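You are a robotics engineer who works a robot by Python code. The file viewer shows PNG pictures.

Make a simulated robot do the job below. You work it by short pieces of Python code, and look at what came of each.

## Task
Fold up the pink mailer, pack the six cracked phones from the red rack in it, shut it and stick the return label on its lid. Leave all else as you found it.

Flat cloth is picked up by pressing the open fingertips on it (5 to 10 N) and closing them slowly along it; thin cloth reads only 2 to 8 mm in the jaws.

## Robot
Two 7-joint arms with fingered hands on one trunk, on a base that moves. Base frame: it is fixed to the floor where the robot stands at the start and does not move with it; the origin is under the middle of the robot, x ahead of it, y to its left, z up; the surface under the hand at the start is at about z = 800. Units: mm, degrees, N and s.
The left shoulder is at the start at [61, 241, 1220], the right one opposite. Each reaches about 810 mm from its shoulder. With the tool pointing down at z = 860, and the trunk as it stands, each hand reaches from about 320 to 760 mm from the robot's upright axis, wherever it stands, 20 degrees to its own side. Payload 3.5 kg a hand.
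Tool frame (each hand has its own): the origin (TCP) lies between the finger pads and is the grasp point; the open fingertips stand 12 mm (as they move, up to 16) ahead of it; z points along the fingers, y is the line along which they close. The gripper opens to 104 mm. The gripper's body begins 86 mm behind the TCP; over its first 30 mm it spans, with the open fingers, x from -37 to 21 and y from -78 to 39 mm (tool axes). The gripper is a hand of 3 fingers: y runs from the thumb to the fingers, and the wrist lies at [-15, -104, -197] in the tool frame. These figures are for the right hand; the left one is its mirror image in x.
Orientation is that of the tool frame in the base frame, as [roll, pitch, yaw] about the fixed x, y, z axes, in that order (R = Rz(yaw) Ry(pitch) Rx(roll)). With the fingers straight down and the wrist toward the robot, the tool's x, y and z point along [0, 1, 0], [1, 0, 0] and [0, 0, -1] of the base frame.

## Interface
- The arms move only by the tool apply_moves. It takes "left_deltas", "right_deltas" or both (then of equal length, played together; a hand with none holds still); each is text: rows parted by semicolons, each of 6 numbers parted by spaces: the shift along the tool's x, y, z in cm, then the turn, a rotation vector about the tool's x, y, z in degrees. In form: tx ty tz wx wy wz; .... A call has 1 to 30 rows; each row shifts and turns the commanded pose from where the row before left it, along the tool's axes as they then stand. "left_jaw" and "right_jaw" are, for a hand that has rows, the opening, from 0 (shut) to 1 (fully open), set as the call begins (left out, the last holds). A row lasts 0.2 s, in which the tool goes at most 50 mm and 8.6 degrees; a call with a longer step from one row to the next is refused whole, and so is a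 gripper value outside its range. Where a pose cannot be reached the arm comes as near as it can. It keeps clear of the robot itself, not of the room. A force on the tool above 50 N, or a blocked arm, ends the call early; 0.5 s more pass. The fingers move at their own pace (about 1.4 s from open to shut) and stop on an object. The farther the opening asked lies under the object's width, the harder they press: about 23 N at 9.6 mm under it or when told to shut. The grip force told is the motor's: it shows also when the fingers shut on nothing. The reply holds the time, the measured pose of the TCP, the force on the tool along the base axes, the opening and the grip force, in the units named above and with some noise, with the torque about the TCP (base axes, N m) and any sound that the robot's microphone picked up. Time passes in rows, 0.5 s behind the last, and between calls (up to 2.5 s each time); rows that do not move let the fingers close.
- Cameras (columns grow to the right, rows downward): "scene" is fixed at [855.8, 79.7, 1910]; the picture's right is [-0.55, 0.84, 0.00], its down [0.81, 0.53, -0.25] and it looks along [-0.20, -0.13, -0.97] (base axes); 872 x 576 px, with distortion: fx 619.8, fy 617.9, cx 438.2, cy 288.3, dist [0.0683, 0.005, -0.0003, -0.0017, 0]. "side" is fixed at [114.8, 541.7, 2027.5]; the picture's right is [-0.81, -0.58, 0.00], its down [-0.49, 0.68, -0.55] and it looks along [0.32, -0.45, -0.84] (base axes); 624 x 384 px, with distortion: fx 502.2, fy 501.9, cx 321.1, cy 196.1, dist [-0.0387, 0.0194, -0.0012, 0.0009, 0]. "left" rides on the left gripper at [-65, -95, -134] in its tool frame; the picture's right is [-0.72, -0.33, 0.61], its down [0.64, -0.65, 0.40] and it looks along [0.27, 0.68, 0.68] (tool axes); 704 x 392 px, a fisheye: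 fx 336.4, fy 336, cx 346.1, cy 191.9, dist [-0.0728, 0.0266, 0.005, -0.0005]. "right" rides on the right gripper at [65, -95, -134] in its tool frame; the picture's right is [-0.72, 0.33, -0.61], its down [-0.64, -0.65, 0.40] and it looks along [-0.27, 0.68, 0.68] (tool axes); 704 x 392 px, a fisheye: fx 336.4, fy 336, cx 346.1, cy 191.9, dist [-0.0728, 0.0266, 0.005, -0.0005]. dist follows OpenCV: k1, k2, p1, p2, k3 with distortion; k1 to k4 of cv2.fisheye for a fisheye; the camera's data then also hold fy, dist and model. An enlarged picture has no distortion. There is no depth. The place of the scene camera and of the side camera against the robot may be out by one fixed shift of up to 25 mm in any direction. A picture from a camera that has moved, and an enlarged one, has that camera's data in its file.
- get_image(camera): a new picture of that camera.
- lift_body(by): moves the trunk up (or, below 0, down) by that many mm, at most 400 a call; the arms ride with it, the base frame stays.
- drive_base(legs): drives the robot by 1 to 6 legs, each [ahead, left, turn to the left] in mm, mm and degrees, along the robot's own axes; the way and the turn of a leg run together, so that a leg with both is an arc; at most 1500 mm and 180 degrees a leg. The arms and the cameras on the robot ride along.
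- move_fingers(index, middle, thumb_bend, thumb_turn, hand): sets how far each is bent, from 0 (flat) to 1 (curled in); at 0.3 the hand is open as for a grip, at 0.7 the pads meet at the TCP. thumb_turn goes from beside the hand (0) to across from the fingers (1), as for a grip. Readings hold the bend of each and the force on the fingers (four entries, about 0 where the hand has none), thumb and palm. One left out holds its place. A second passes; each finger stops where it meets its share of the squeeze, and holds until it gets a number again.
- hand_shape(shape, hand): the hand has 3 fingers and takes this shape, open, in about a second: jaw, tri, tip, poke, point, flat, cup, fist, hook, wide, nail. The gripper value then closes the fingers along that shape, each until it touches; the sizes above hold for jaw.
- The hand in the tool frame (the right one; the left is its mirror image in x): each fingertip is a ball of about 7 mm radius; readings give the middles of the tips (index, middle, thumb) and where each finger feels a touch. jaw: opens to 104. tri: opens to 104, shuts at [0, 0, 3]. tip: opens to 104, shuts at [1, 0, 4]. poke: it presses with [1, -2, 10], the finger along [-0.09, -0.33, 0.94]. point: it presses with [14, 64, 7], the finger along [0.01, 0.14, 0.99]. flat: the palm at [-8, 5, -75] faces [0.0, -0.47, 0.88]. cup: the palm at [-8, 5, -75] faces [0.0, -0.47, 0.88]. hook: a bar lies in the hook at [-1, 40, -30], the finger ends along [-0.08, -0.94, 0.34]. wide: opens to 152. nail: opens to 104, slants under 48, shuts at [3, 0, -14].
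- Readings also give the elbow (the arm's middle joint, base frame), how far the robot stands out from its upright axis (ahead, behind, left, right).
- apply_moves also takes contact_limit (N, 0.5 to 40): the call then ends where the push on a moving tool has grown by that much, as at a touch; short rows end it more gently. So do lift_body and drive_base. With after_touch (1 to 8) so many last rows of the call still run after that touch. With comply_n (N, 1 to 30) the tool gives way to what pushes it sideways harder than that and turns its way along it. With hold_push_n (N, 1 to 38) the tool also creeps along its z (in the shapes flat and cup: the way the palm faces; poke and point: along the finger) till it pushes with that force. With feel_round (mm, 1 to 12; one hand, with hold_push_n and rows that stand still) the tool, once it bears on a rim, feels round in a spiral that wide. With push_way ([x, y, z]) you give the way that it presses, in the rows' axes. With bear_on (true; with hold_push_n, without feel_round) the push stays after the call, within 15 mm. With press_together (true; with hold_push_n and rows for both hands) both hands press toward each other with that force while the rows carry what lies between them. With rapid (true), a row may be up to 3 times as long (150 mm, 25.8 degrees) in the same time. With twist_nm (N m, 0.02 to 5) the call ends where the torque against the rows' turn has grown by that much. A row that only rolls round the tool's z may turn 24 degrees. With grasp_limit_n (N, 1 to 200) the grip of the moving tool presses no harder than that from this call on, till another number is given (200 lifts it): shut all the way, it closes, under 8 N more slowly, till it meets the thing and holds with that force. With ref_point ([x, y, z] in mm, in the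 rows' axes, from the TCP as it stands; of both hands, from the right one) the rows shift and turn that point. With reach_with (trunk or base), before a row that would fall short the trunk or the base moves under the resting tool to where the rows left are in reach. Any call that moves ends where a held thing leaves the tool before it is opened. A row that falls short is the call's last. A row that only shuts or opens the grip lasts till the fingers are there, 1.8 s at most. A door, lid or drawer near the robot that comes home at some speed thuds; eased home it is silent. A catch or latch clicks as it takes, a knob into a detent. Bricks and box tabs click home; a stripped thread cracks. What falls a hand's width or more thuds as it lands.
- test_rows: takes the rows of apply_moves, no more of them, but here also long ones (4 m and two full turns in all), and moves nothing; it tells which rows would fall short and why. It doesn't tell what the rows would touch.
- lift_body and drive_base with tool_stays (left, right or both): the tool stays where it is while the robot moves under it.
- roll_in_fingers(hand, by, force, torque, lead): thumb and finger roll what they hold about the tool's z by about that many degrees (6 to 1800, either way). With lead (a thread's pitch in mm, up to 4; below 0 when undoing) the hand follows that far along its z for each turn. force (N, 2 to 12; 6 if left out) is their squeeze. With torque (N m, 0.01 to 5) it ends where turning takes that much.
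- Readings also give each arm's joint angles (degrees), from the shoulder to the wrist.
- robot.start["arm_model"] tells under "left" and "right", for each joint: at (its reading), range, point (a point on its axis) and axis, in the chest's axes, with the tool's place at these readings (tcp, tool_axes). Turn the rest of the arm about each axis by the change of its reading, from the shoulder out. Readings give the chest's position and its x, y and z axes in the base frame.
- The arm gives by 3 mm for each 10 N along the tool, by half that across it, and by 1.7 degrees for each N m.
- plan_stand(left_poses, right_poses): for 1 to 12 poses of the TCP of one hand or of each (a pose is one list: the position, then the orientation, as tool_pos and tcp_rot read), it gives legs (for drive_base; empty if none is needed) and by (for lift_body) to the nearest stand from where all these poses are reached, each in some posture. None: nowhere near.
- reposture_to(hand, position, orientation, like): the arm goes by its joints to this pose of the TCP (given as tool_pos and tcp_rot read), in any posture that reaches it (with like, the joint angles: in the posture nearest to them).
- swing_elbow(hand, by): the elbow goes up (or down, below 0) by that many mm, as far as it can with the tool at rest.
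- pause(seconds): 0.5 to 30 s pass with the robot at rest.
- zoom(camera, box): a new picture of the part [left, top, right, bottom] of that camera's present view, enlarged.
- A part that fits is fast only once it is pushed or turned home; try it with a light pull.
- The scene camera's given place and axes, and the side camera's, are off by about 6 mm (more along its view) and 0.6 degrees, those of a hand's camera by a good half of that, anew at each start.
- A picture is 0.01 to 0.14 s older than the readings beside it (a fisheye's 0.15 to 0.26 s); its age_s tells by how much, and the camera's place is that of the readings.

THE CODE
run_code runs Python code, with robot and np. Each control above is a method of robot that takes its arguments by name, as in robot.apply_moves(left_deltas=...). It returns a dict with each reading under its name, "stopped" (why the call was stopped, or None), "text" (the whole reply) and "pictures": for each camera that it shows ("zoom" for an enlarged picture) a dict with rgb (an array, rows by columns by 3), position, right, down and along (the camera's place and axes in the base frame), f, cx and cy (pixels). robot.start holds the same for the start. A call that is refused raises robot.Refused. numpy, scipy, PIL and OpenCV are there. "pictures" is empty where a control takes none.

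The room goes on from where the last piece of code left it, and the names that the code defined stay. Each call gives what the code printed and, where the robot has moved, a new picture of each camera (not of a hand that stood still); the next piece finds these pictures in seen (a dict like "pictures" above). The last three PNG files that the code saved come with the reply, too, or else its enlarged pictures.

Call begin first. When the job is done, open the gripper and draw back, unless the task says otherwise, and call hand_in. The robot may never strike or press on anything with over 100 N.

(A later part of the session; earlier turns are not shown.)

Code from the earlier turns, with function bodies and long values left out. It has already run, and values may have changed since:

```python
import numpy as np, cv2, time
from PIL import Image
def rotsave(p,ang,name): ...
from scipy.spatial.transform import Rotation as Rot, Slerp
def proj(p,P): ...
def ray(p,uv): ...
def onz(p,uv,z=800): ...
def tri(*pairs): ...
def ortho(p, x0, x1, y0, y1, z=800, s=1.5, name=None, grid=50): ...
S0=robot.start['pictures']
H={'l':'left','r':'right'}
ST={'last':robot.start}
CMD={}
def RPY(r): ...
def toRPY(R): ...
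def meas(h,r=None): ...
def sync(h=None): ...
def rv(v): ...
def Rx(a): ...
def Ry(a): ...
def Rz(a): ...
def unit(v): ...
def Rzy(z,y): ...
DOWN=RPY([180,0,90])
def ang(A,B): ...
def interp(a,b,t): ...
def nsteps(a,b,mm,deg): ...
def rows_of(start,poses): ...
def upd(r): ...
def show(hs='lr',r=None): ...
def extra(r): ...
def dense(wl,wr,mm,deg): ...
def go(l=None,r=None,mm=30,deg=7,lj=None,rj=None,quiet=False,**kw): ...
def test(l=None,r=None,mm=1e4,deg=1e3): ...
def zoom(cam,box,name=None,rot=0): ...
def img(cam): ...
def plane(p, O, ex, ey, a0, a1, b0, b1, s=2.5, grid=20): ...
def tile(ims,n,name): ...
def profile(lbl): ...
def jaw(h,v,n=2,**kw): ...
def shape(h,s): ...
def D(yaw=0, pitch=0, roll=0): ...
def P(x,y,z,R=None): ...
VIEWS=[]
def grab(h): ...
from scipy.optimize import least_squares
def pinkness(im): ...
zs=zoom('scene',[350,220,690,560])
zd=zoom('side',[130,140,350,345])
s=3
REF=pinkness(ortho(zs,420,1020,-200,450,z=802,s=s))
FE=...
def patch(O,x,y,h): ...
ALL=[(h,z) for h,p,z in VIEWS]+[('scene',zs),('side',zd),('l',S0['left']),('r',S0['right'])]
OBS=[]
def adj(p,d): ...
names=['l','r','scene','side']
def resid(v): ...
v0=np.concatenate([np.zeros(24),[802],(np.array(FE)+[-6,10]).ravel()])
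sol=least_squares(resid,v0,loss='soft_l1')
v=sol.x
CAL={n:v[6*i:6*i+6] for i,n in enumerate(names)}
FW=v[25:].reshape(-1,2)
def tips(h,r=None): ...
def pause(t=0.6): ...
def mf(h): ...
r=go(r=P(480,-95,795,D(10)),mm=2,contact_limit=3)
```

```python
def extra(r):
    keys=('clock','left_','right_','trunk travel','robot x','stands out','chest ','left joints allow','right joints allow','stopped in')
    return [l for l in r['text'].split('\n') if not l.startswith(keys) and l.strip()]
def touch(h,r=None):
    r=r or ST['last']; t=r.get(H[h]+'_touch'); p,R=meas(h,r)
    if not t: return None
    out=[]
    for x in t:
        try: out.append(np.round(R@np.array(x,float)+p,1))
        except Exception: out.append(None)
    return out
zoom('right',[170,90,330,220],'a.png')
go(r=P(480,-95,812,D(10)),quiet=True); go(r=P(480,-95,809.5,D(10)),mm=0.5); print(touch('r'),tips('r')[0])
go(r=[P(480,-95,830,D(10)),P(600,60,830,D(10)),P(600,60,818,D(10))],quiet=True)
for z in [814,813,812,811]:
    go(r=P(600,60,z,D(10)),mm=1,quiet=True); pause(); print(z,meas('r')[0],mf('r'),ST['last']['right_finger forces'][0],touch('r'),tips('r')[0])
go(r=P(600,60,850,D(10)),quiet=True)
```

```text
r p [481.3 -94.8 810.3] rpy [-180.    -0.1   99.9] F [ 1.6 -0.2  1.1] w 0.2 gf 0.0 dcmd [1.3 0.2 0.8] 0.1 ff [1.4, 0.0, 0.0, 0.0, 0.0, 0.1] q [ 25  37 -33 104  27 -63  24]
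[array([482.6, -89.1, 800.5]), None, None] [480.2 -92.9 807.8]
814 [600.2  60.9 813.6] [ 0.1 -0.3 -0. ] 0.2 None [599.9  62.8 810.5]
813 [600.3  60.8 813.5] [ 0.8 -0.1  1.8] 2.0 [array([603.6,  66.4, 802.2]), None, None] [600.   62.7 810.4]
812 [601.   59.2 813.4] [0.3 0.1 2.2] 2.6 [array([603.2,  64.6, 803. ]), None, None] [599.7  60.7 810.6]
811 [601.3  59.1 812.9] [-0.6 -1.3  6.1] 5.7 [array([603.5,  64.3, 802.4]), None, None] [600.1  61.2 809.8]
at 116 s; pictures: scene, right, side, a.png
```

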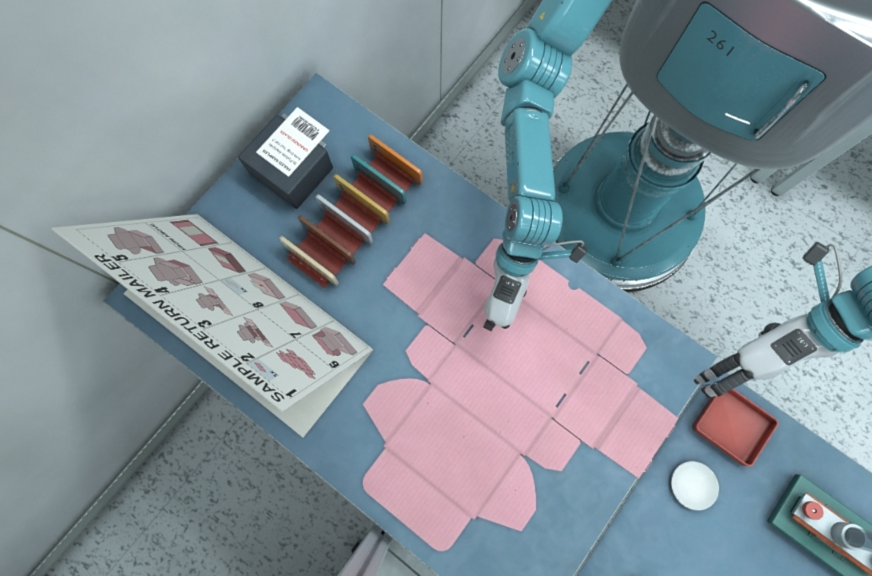

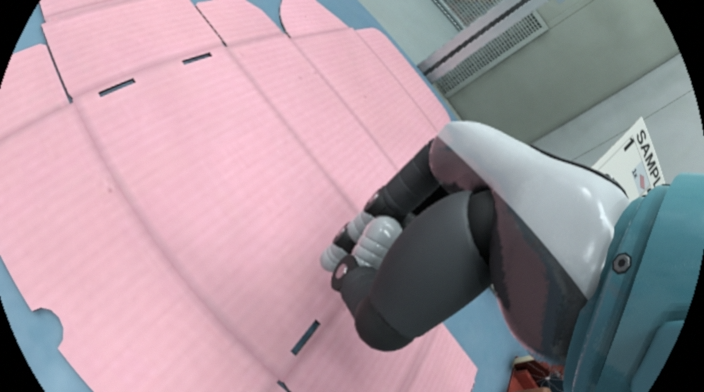

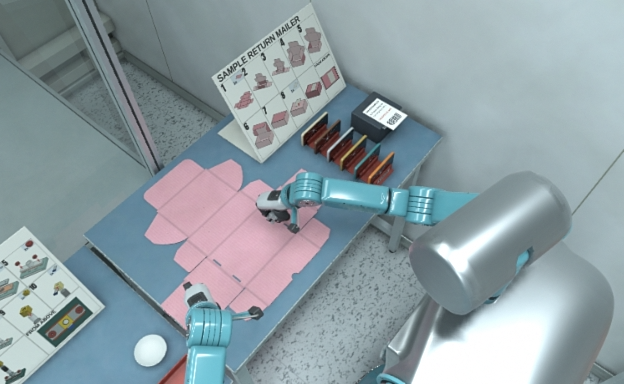

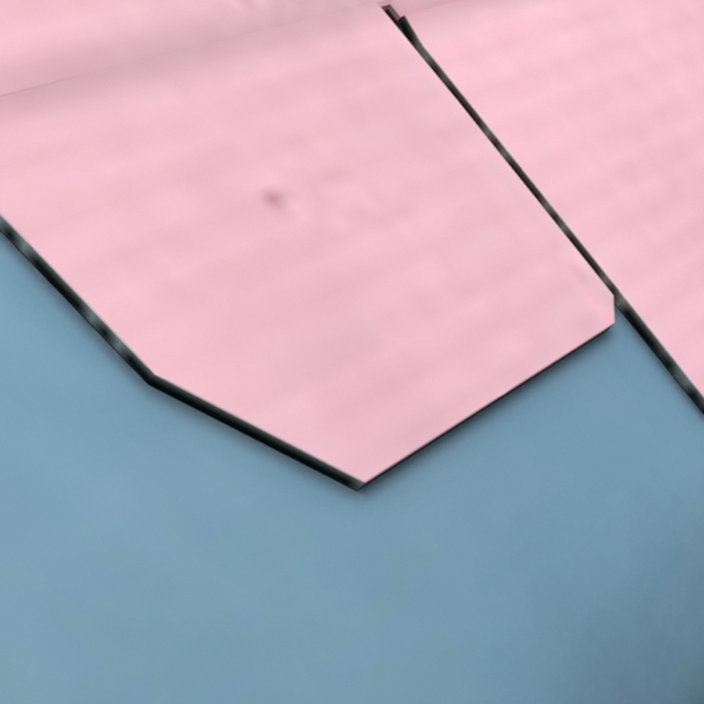

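```python
def resid2(v): return np.concatenate([resid(v),[(v[24]-802.5)/0.05]])
sol=least_squares(resid2,v,loss='soft_l1'); v=sol.x
CAL={n:v[6*i:6*i+6] for i,n in enumerate(names)}; FW=v[25:].reshape(-1,2)
with np.printoptions(precision=2): print(CAL,v[24]); e=np.linalg.norm(resid(v)[:3*len(OBS)].reshape(-1,3),axis=1)*0.6; print(np.percentile(e,[50,75,90,99])); print(FW[:5])
CAL['left']=CAL['l']; CAL['right']=CAL['r']
def cz(cam,box): return adj(zoom(cam,box),CAL[cam])
def cimg(cam): return adj(img(cam),CAL[cam])
SC=adj(S0['scene'],CAL['scene']); SD=adj(S0['side'],CAL['side'])
def zoomat(cam,Pt,half):
    base={'scene':SC,'side':SD}.get(cam) or cimg(cam)
    c=proj(base,[Pt])[0]; hh,ww=base['rgb'].shape[:2]
    asp=1 if cam in('left','right') else ww/hh
    hx=min(half*asp,ww/2); hy=min(half,hh/2)
    cx=np.clip(c[0],hx,ww-hx); cy=np.clip(c[1],hy,hh-hy)
    return cz(cam,[cx-hx,cy-hy,cx+hx,cy+hy])
go(r=P(480,-120,1000,D(10)),quiet=True)
c=FW[:4].mean(0); d=(FW[0]+FW[1]-FW[2]-FW[3]); yaw=np.degrees(np.arctan2(d[1],d[0]))-90; print(c,yaw)
BOX={'c':np.array([*c,800.]),'yaw':yaw}
def B(u,v,z=0): return BOX['c']+Rz(BOX['yaw'])@np.array([u,v,z],float)
def toB(p): return (np.asarray(p)-BOX['c'])@Rz(BOX['yaw'])
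def bmap(p,u0,u1,v0,v1,z=2.7,s=3,grid=20):
    R=Rz(BOX['yaw']); return plane(p,B(0,0,z),-R[:,1],-R[:,0],-v1,-v0,-u1,-u0,s=s,grid=grid)
z1=zoomat('scene',B(-20,-140),110); z2=zoomat('scene',B(-20,140),110); z3=zoomat('scene',B(240,0),120)
bmap(z1,-170,170,-300,20,s=3.5).save('a.png'); bmap(z2,-170,170,-20,300,s=3.5).save('b.png'); bmap(z3,60,380,-200,200,s=3).save('c.png')
```

```text
{'l': array([-0.15, -0.79,  2.06, -0.16,  0.1 ,  0.46]), 'r': array([-0.6 , -1.83,  2.42,  0.22, -0.13,  0.14]), 'scene': array([ 15.85, -12.32,  -0.05,  -0.5 ,  -0.04,  -0.42]), 'side': array([15.66, 24.47,  3.01,  0.35, -0.05,  0.08])} 802.4811521792016
[ 0.66  0.99  1.53 15.55]
[[586.83 234.44]
 [659.75 229.02]
 [572.74  31.19]
 [646.8   25.63]
 [473.35 143.2 ]]
[616.5 130.1] -3.803233731375954
at 121 s; pictures: scene, right, side, a.png, b.png, c.png
```

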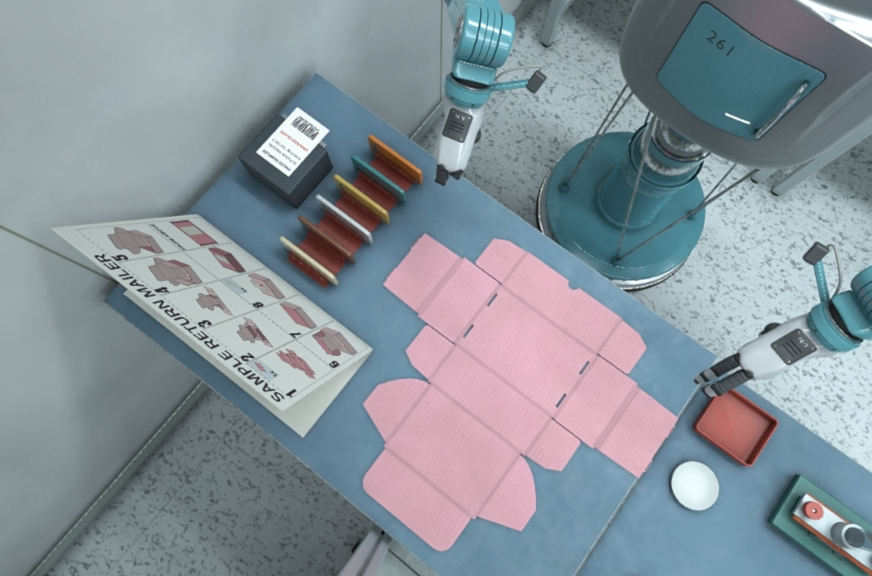

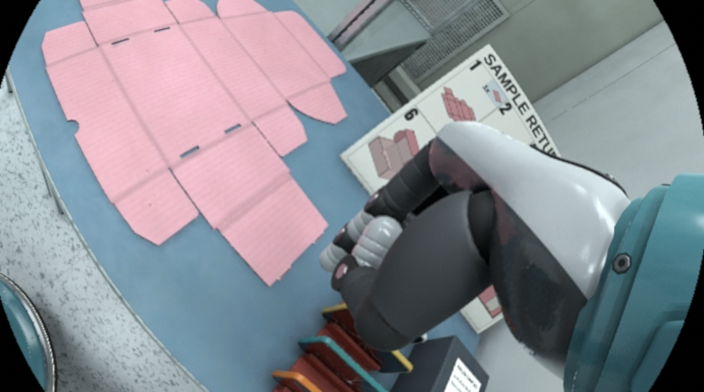

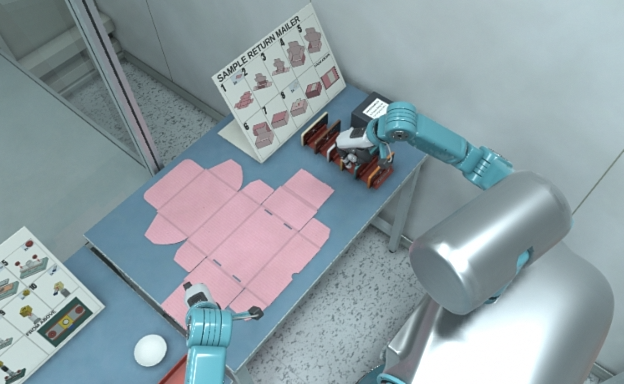

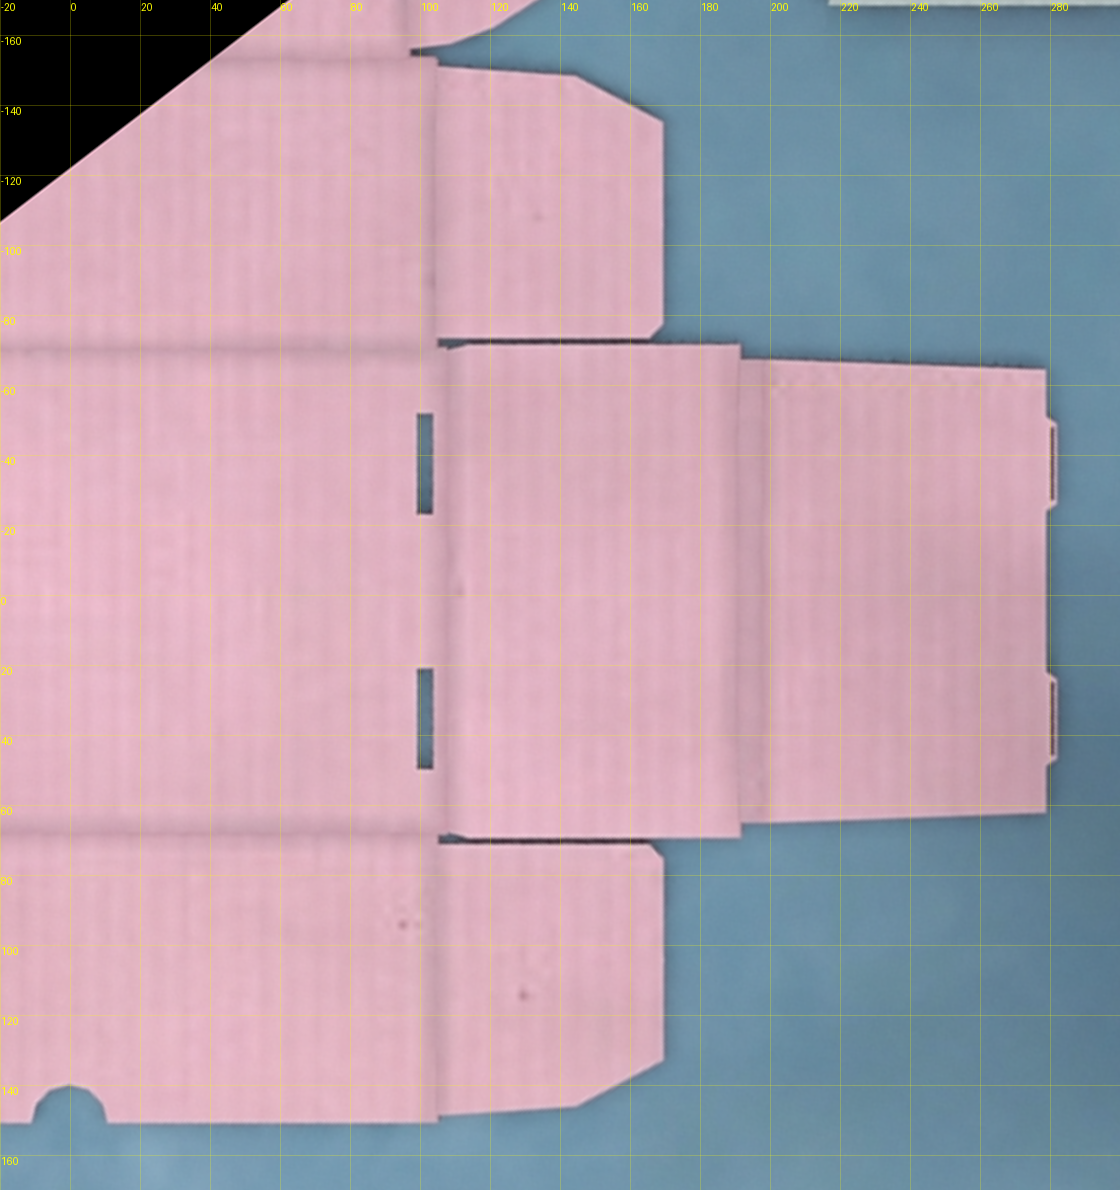

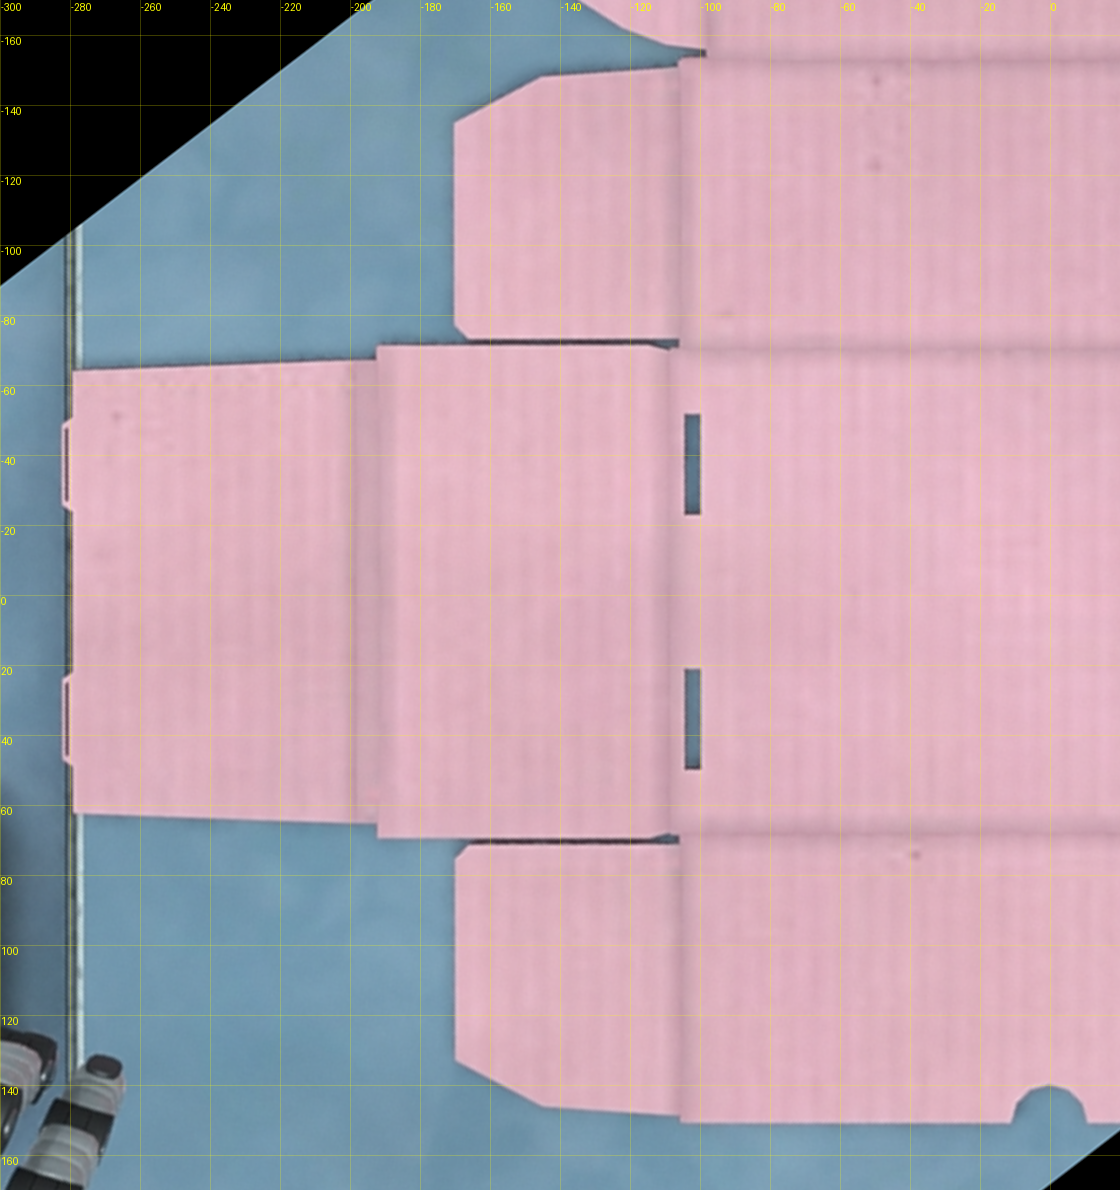

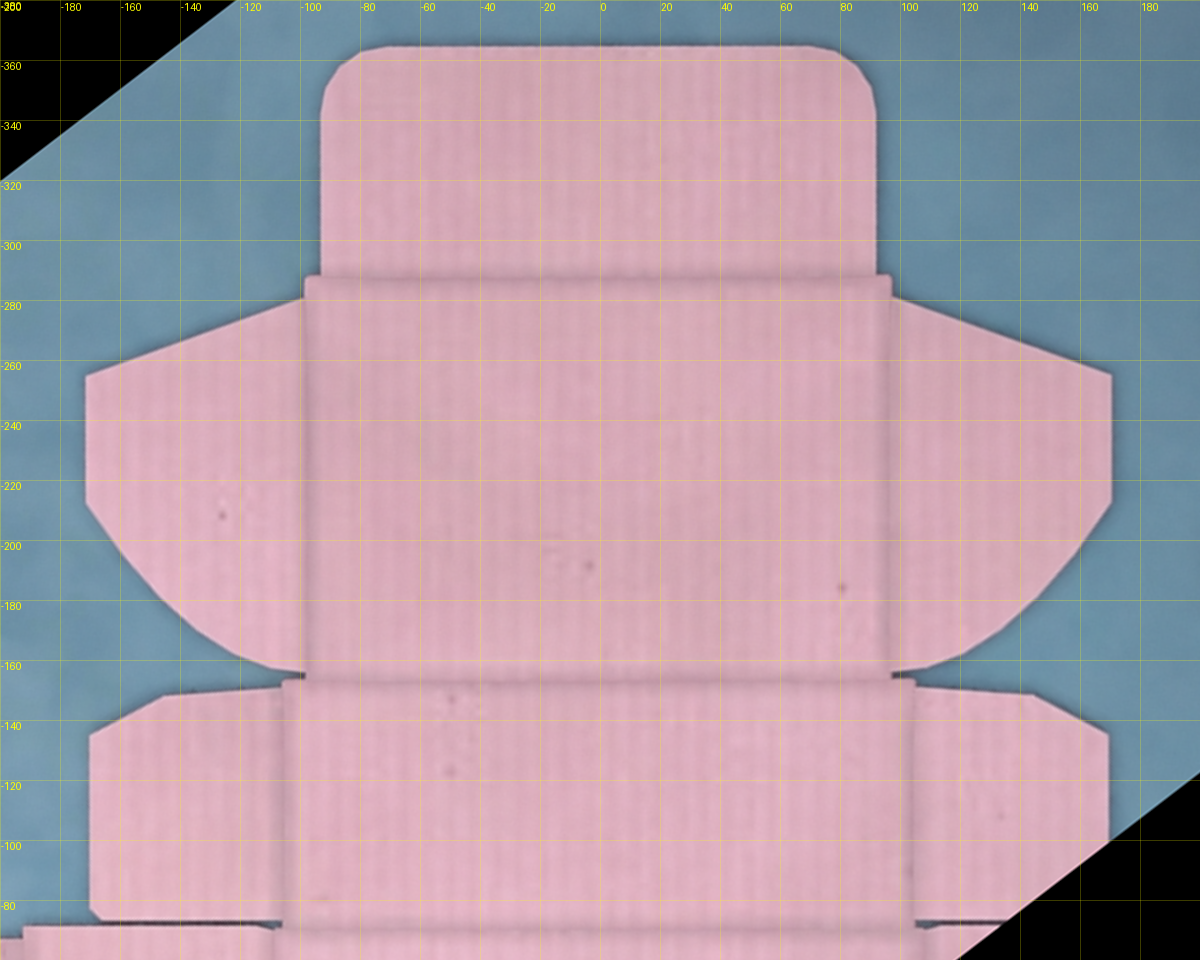

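```python
BOX['c']=B(1.3,0.4)
AM=robot.start['arm_model']
def fk(h,q,chest=None):
    m=AM[H[h]]; R=np.eye(3); t=np.zeros(3); pts=[]
    for i in range(7):
        a=unit(m['axis'][i]); p=np.array(m['point'][i]); pts.append(R@p+t)
        Ri=rv(a*(q[i]-m['at'][i])); t=R@(p-Ri@p)+t; R=R@Ri
    cp,cR=chest or getchest()
    return cp+cR@(R@np.array(m['tcp'])+t), cR@R@np.array(m['tool_axes']).T, np.array(pts)@cR.T+cp
def getchest(ahead=0,left=0,up=0):
    r=ST['last']; hd=r['robot x, y, heading'][2]
    return np.array(r['chest position'])+Rz(hd)@[ahead,left,up],np.array(r['chest axes']).T
def ik(h,pose,q0=None,chest=None):
    chest=chest or getchest(); q0=np.array(ST['last'][H[h]+'_joint angles'] if q0 is None else q0,float); rg=np.array(AM[H[h]]['range'])
    def f(q):
        p,R,_=fk(h,q,chest); return np.concatenate([p-pose[0],3*np.degrees(Rot.from_matrix(pose[1].T@R).as_rotvec()),0.02*(q-q0)])
    s=least_squares(f,np.clip(q0,rg[:,0]+1,rg[:,1]-1),bounds=(rg[:,0],rg[:,1])); e=f(s.x)
    return s.x,np.linalg.norm(e[:3]),np.linalg.norm(e[3:6])/3
def chk(h,poses,**kw):
    if isinstance(poses,tuple): poses=[poses]
    q=None; ch=getchest(**kw)
    for ps in poses:
        q,e,a=ik(h,ps,q,ch); pts=fk(h,q,ch)[2]; print(h,ps[0],'err %.0f %.0f'%(e,a),'q',np.round(q).astype(int),'elbow',np.round(pts[3]).astype(int),'wrist',np.round(pts[5]).astype(int))
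for h in 'lr': print(fk(h,ST['last'][H[h]+'_joint angles'])[0],meas(h)[0])
sc=cimg('scene'); R=Rz(BOX['yaw'])
bmap(sc,-260,450,-720,450,z=0,s=1.2,grid=50).save('a.png')
zoomat('side',[580,-280,830],55); zoomat('right',[520,-280,830],90)
```

```text
[500.  379.7 999.9] [500.7 380.4 998.8]
[ 480.  -120.6 1001. ] [ 480.5 -120.3  999.9]
at 125 s; pictures: a.png
```

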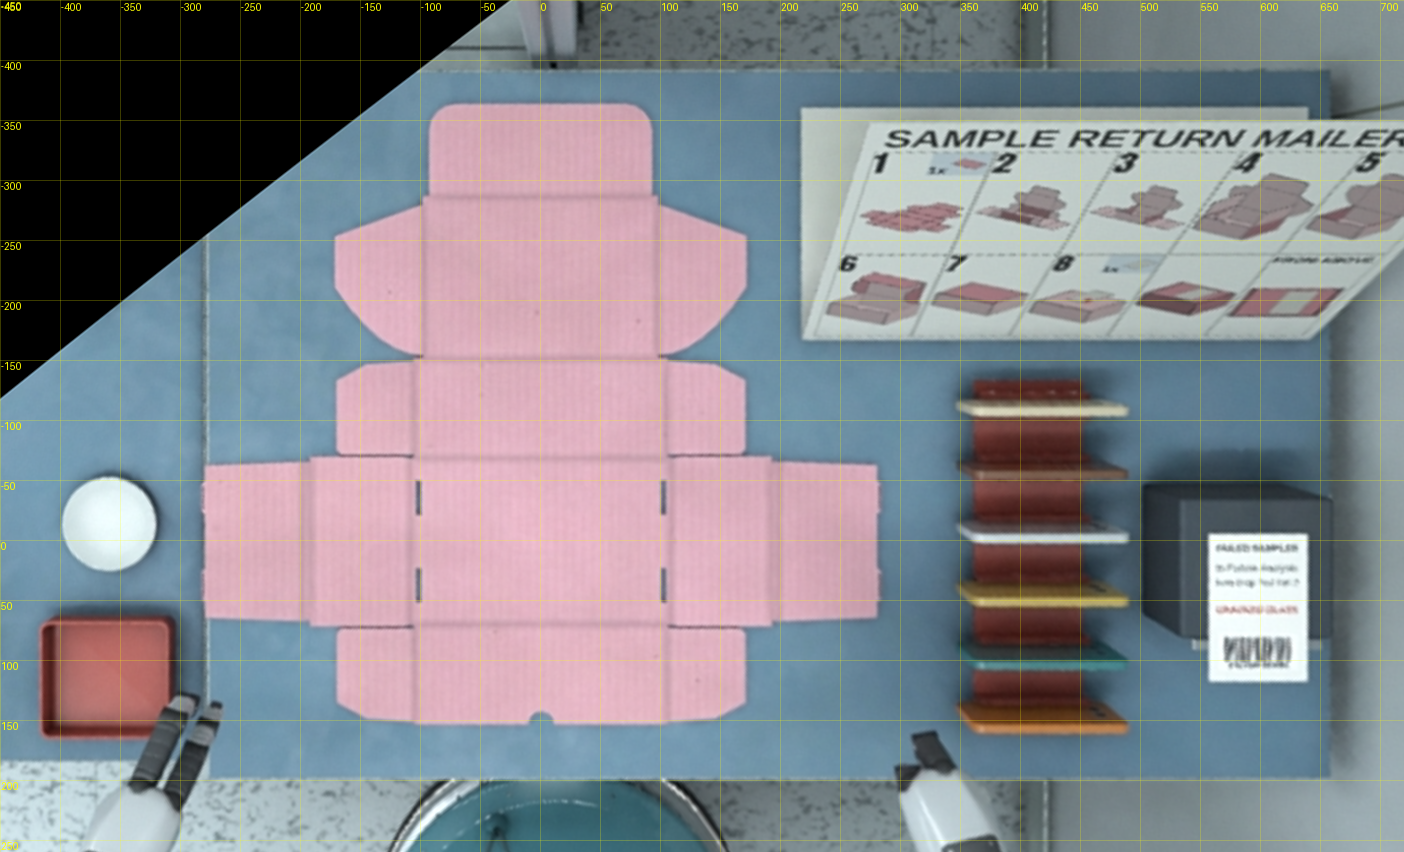

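```python
def BD(yaw=0,pitch=0,roll=0): return Rz(BOX['yaw'])@D(yaw,pitch,roll)
def at(uvz,R,tp=(0,0,0)): return (B(*uvz)-R@np.array(tp,float),R)
def drive(a,l=0,t=0,**kw):
    r=upd(robot.drive_base(legs=[[a,l,t]],**kw)); sync(); print(r['robot x, y, heading'],r['stopped'],extra(r)); return r
def btips(h): return np.round(toB(tips(h)),1)
def btouch(h):
    t=touch(h); return None if t is None else [None if x is None else np.round(toB(x),1) for x in t]
def bF(h): return np.round(mf(h)@Rz(BOX['yaw']),1)
def st(hs='lr'):
    for h in hs: print(h,'tcp',toB(meas(h)[0]),'tips',btips(h).tolist(),'F',bF(h),'ff',ST['last'][H[h]+'_finger forces'],'touch',btouch(h))
drive(70)
shape('l','poke'); shape('r','nail'); jaw('r',0.45)
print(ST['last']['left_fingertips'],ST['last']['right_fingertips'])
TH=np.array(ST['last']['right_fingertips'][2])
RL=BD(-50,0)
chk('l',[at((10,30,60),RL),at((10,30,13),RL)]); chk('r',[at((-172,-45,10),BD(0,10),TH),at((-30,-45,60),BD(0,10),TH)])
go(l=[at((0,80,150),RL),at((10,30,25),RL)],r=[at((-172,-100,150),BD(0,10),TH),at((-175,-45,25),BD(0,10),TH)])
st()
```

```text
[71.3, 163.0, -4.1] None []
[[-3.3, -0.3, 2.9], [8.8, -4.0, -47.2], [-6.4, -3.6, -41.1]] [[1.5, 29.5, -14.9], [-9.6, -3.4, -47.9], [1.2, -30.5, -13.9]]
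l [629.8 159.7 860. ] err 0 0 q [ 60  21 -63  79  55 -57  -1] elbow [ 393  461 1057] wrist [ 580  253 1057]
l [629.8 159.7 813. ] err 0 0 q [ 56  19 -64  72  54 -50  -5] elbow [ 385  451 1041] wrist [ 580  253 1010]
r [475.5  93.5 801.6] err 0 0 q [ 17  14 -57 112 -23 -81  59] elbow [ 181 -139  931] wrist [338  87 978]
r [617.2  84.1 851.6] err 0 0 q [ 37   7 -48  92  -8 -76  50] elbow [ 282 -112  971] wrist [ 479   78 1028]
l p [629.6 160.  824.9] rpy [-179.9    0.2   36.4] F [ 0.2 -0.3  0.8] w 0.0 gf 0.0 dcmd [-0.2  0.3 -0.1] 0.3 ff [0.0, 0.1, 0.0, 0.0, 0.0, 0.0] q [ 56  19 -62  74  53 -53  -4]
r p [471.9  92.9 817.2] rpy [170.    0.   86.2] F [-0.8 -0.3  0.1] w 46.3 gf 0.1 dcmd [-0.7 -0.8  0.6] 0.0 ff [0.0, 0.0, 0.1, 0.0, 0.0, 0.0] q [ 22  16 -61 115 -20 -86  62]
l tcp [ 9.8 30.3 24.9] tips [[7.0, 28.4, 22.0], [14.1, 39.1, 72.1], [2.7, 29.0, 66.0]] F [ 0.2 -0.3  0.8] ff [0.0, 0.1, 0.0, 0.0, 0.0, 0.0] touch None
r tcp [-143.1  -47.1   17.2] tips [[-116.7, -45.6, 37.0], [-154.8, -56.7, 62.3], [-176.8, -46.0, 26.7]] F [-0.8 -0.4  0.1] ff [0.0, 0.0, 0.1, 0.0, 0.0, 0.0] touch None
at 135 s; pictures: scene, right, left, side
```

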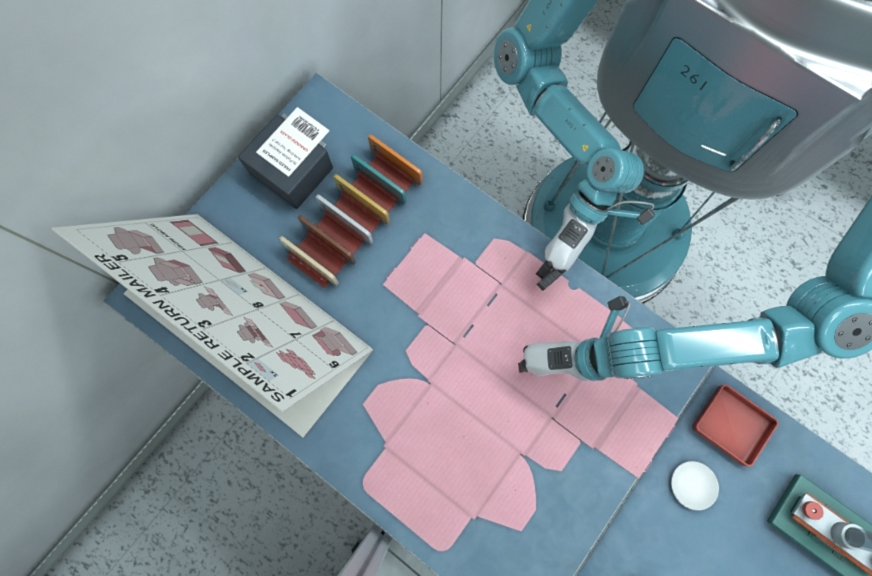

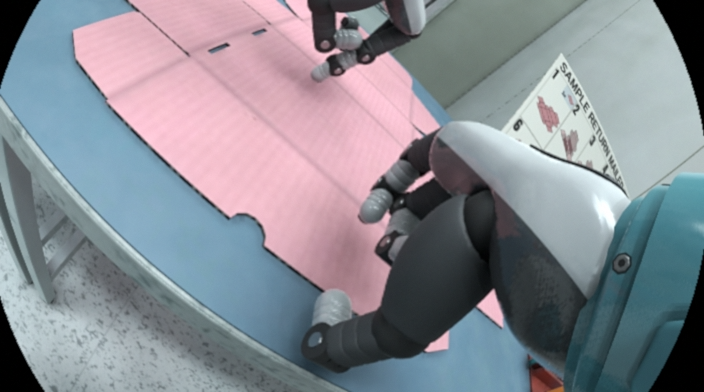

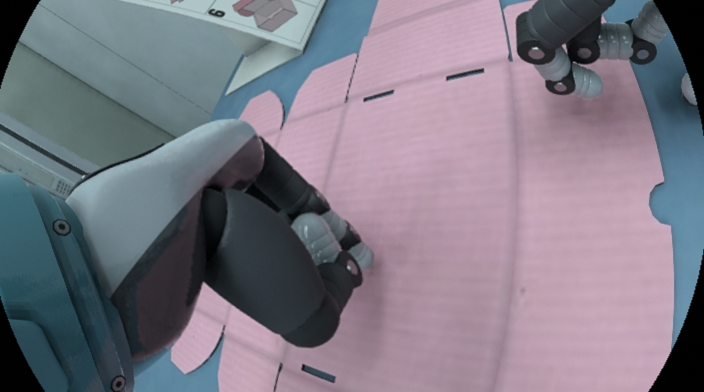

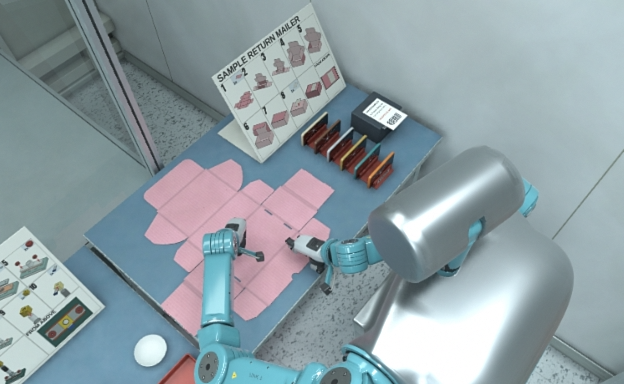

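```python
def rel(h,d,R=None):
    p,Q=CMD[h]; return (p+Rz(BOX['yaw'])@np.array(d,float),Q if R is None else R)
go(l=at((10,30,14),RL),mm=5,quiet=True); go(l=at((10,30,9),RL),mm=1,quiet=True); pause(); st('l')
go(r=at((-175,-45,13),BD(0,10),TH),mm=5,quiet=True)
go(r=at((-175,-45,2),BD(0,10),TH),mm=1,contact_limit=2); pause(); st('r')
zoom('right',[250,230,410,390],'a.png')
print(ST['last'].get('right_touch'),ST['last']['right_fingertips'])
```

```text
l tcp [ 9.6 30.4 12.9] tips [[7.0, 30.3, 11.7], [13.6, 39.4, 60.1], [2.3, 29.2, 54.0]] F [-0.5  1.4  8.3] ff [8.4, 0.0, 0.0, 0.0, 0.0, 0.0] touch [array([ 7.7, 25.5,  2.7]), None, None]
STOPPED stopped in row 10 (right hand): the force on the tool changed by as much as was asked; the commanded pose now lies on the row's line, as far along as the tool got
r p [472.3  91.5 799.4] rpy [170.1   0.   86.2] F [ 0.6 -0.9  1.4] w 46.4 gf 0.0 dcmd [-0.3 -2.2  5.8] 0.1 ff [0.0, 0.0, 0.1, 0.1, 0.3, 0.0] q [ 21  17 -62 112 -21 -82  64]
r tcp [-142.6  -48.4   -0.6] tips [[-116.1, -46.9, 19.2], [-154.1, -58.0, 44.5], [-175.5, -48.1, 7.6]] F [-0.4  0.2  1.1] ff [0.1, 0.0, 0.0, 0.1, 0.5, 0.0] touch [None, None, array([-178.2,  -51.3,   -0.2])]
[None, None, [-2.9, -35.1, -6.5]] [[1.5, 29.5, -14.9], [-9.6, -3.6, -46.4], [0.3, -31.0, -13.7]]
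at 143 s; pictures: scene, right, left, side, a.png
```

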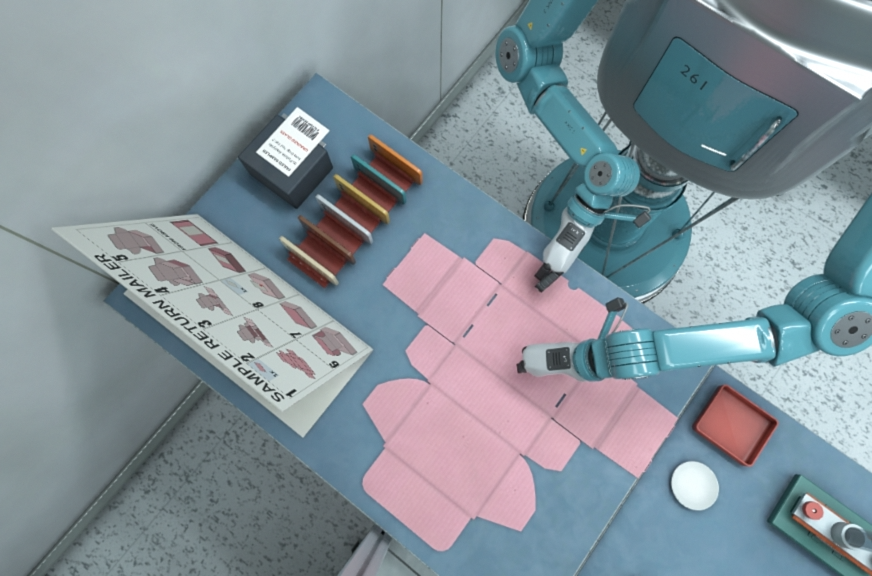

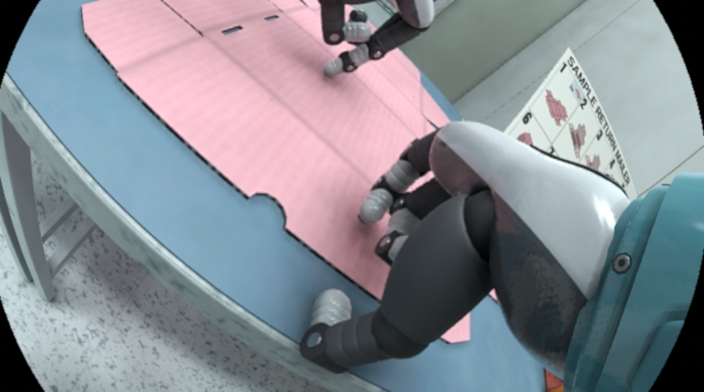

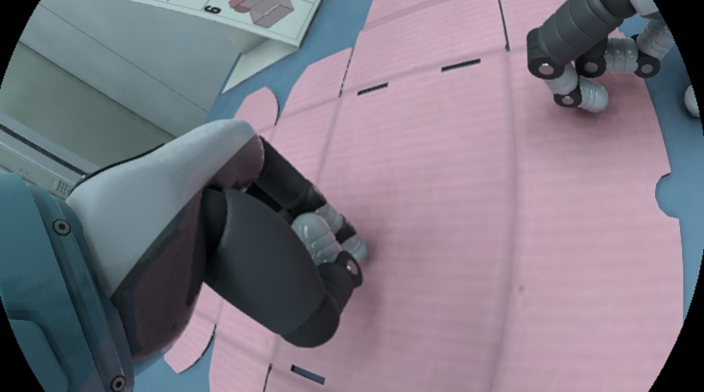

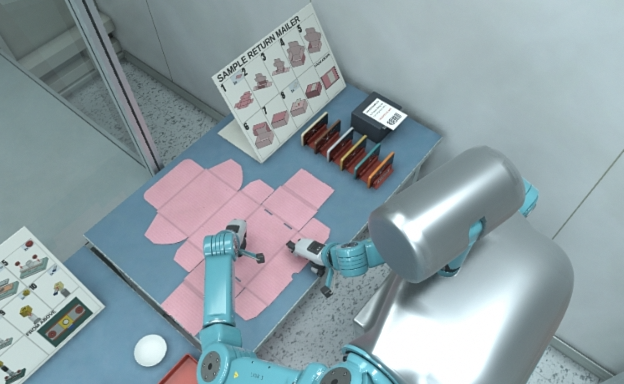

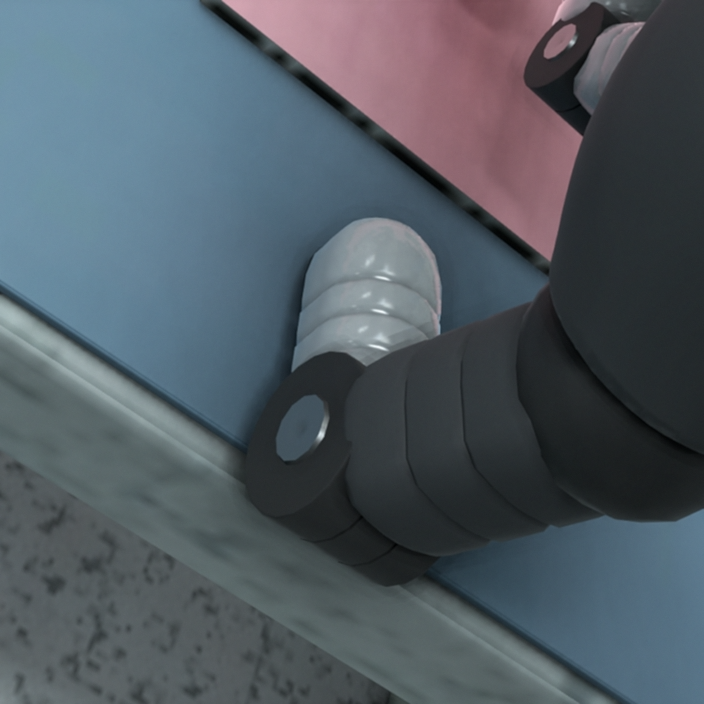

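```python
def mfing(h,**kw): return upd(robot.move_fingers(hand=H[h],**kw))
go(r=rel('r',(0,0,6)),quiet=True)
r=mfing('r',index=0.3); print(r['right_fingertips'],r['right_bend'],extra(r))
TH=np.array(ST['last']['right_fingertips'][2])
```

```text
[[5.5, 20.6, -3.2], [-9.6, -3.6, -46.4], [0.3, -31.0, -13.7]] [0.64, 0.93, 0.39, 1.0] []
at 145 s; pictures: scene, right, side
```

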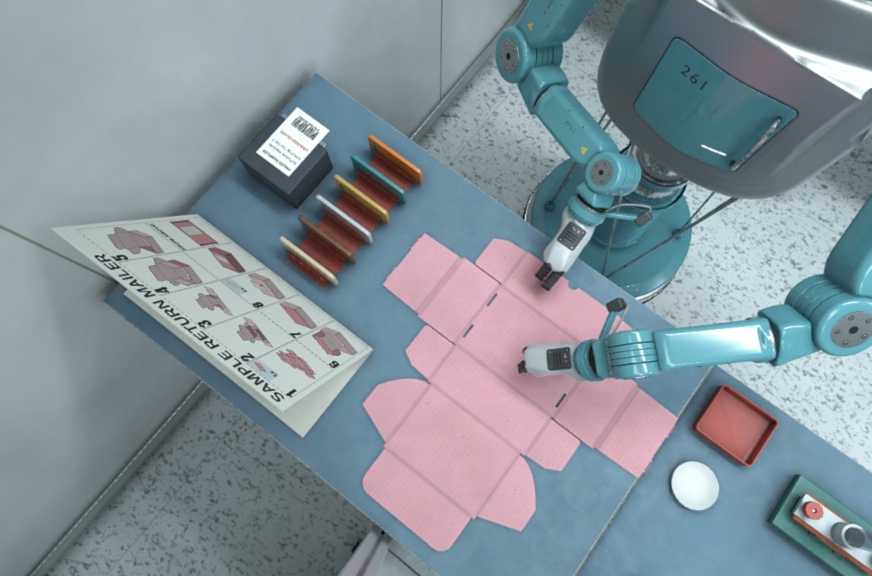

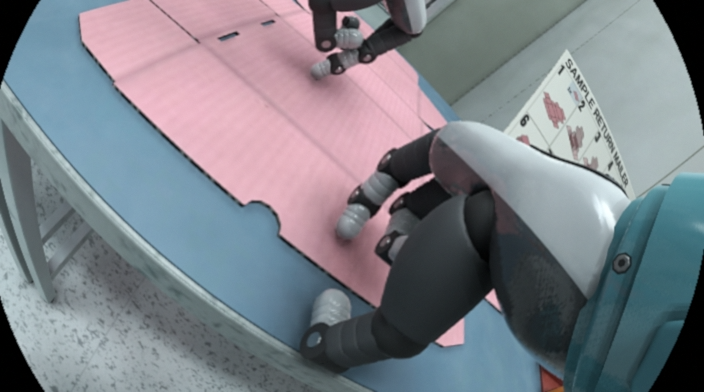

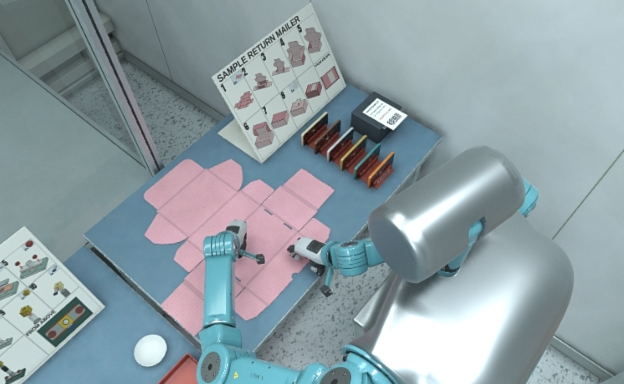

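```python
go(r=rel('r',(0,0,20)),quiet=True)
r=mfing('r',index=0.0); print(r['right_fingertips'],r['right_bend'],extra(r))
pause(1.0); r=ST['last']; print(r['right_fingertips'],r['right_bend'],extra(r))
```

```text
[[10.2, 83.6, -10.9], [-9.6, -3.6, -46.4], [0.3, -31.0, -13.7]] [0.12, 0.93, 0.39, 1.0] []
[[10.4, 89.2, -15.8], [-9.6, -3.6, -46.4], [0.3, -31.0, -13.7]] [0.05, 0.93, 0.39, 1.0] []
at 148 s; pictures: scene, right, side
```

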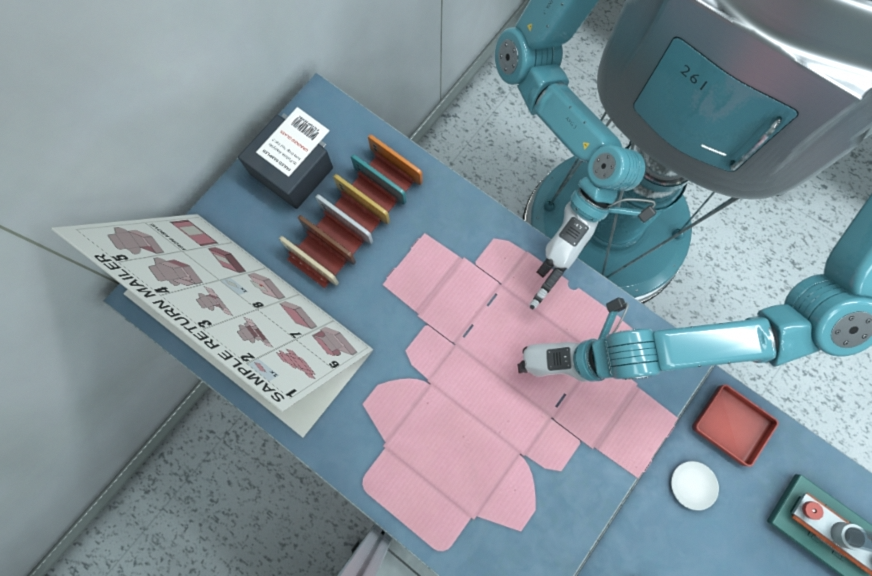

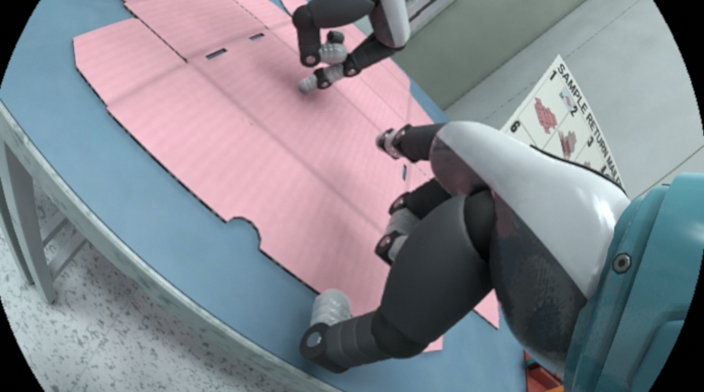

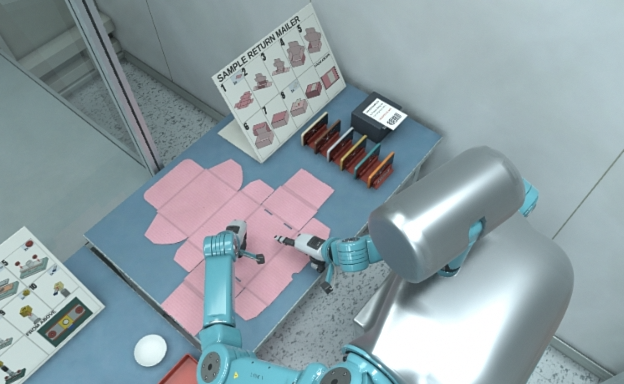

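```python
go(r=rel('r',(0,0,10)),quiet=True)
r=mfing('r',index=1.0); r=pause(1.5); print(r['right_fingertips'],r['right_bend'],extra(r))
TH=np.array(ST['last']['right_fingertips'][2])
for pt in [0,-10]:
    go(r=at((-175,-45,13),BD(0,pt),TH),mm=10,quiet=True)
    go(r=at((-175,-45,2),BD(0,pt),TH),mm=1,contact_limit=2.5,quiet=True); pause(); print(pt); st('r'); print(ST['last'].get('right_touch'))
    go(r=rel('r',(0,0,5)),quiet=True)
```

```text
[[3.8, -10.5, -9.0], [-9.6, -3.6, -46.4], [0.3, -31.0, -13.7]] [0.78, 0.93, 0.39, 1.0] []
STOPPED stopped in row 7 (right hand): the force on the tool changed by as much as was asked; the commanded pose now lies on the row's line, as far along as the tool got
0
r tcp [-144.4  -42.2   -4.9] tips [[-150.1, -37.5, 51.8], [-148.0, -52.0, 41.5], [-175.2, -41.2, 10.5]] F [-0.2 -0.   0.1] ff [0.0, 0.1, 0.1, 0.1, 0.3, 0.1] touch None
None
STOPPED stopped in row 6 (right hand): the force on the tool changed by as much as was asked; the commanded pose now lies on the row's line, as far along as the tool got
-10
r tcp [-147.3  -46.2   -9.8] tips [[-142.0, -39.6, 48.0], [-143.1, -55.8, 36.6], [-175.1, -45.1, 10.5]] F [ 0.1 -0.7  0.4] ff [0.0, 0.0, 0.0, 0.0, 0.6, 0.0] touch [None, None, array([-171.3,  -48.1,    0.4])]
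[None, None, [-1.9, -25.4, -6.0]]
at 160 s; pictures: scene, right, side
```

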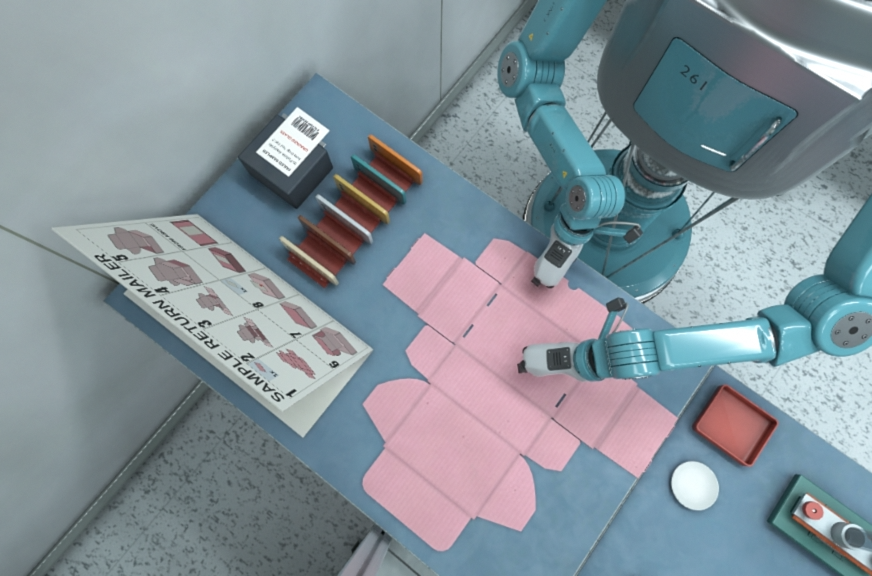

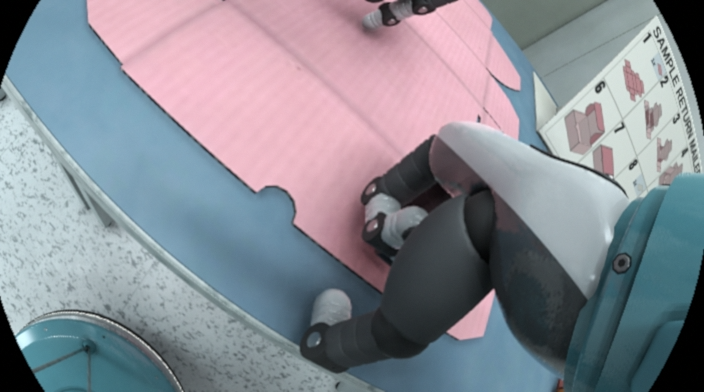

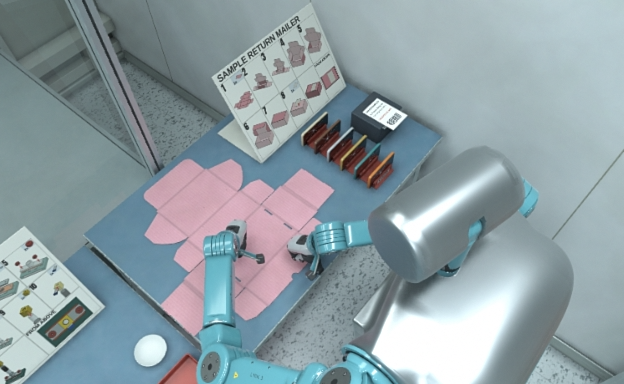

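```python
RR=BD(0,-3)
go(r=at((-168,-45,14),RR,TH),mm=10,quiet=True)
go(r=at((-168,-45,8.5),RR,TH),mm=1,quiet=True); st('r')
for u in [-160,-156,-153,-150,-147]:
    r=go(r=at((u,-45,8.5),RR,TH),mm=1.5,quiet=True); pause(0.5); print(u,btips('r')[2],bF('r'),ST['last']['right_finger forces'],btouch('r'),bF('l'))
    if abs(bF('r')[0])>7: break
zoom('right',[250,230,410,390],'a.png')
```

```text
r tcp [-137.5  -46.3   -6.8] tips [[-138.6, -39.7, 51.3], [-138.5, -55.9, 39.7], [-167.4, -45.1, 10.3]] F [-0.5 -0.1 -0.3] ff [0.0, 0.0, 0.0, 0.0, 0.1, 0.0] touch None
-160 [-160.   -44.3   10.5] [-0.1  0.1  0.1] [0.1, 0.1, 0.0, 0.0, 0.1, 0.1] None [-0.7 -0.3  0. ]
-156 [-156.4  -44.7   10.1] [0.2 0.4 0.1] [0.0, 0.0, 0.0, 0.0, 0.0, 0.0] None [-0.2 -0.3  0.2]
-153 [-153.5  -45.6    8.3] [-0.2  0.2  0.8] [0.0, 0.1, 0.1, 0.0, 0.7, 0.1] [None, None, array([-148.9,  -44.3,    2.2])] [-0.  -0.2 -0.1]
-150 [-150.8  -45.7    8.1] [-0.6 -0.   0.6] [0.1, 0.0, 0.1, 0.0, 0.6, 0.0] [None, None, array([-146.5,  -44.2,    1.6])] [ 0.1  0.1 -0.3]
-147 [-147.6  -47.2    8.2] [-0.4  0.2  0.5] [0.0, 0.0, 0.0, 0.1, 0.4, 0.0] [None, None, array([-143.1,  -46.2,    2.2])] [ 0.2 -0.2 -0.1]
at 169 s; pictures: scene, right, side, a.png
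```

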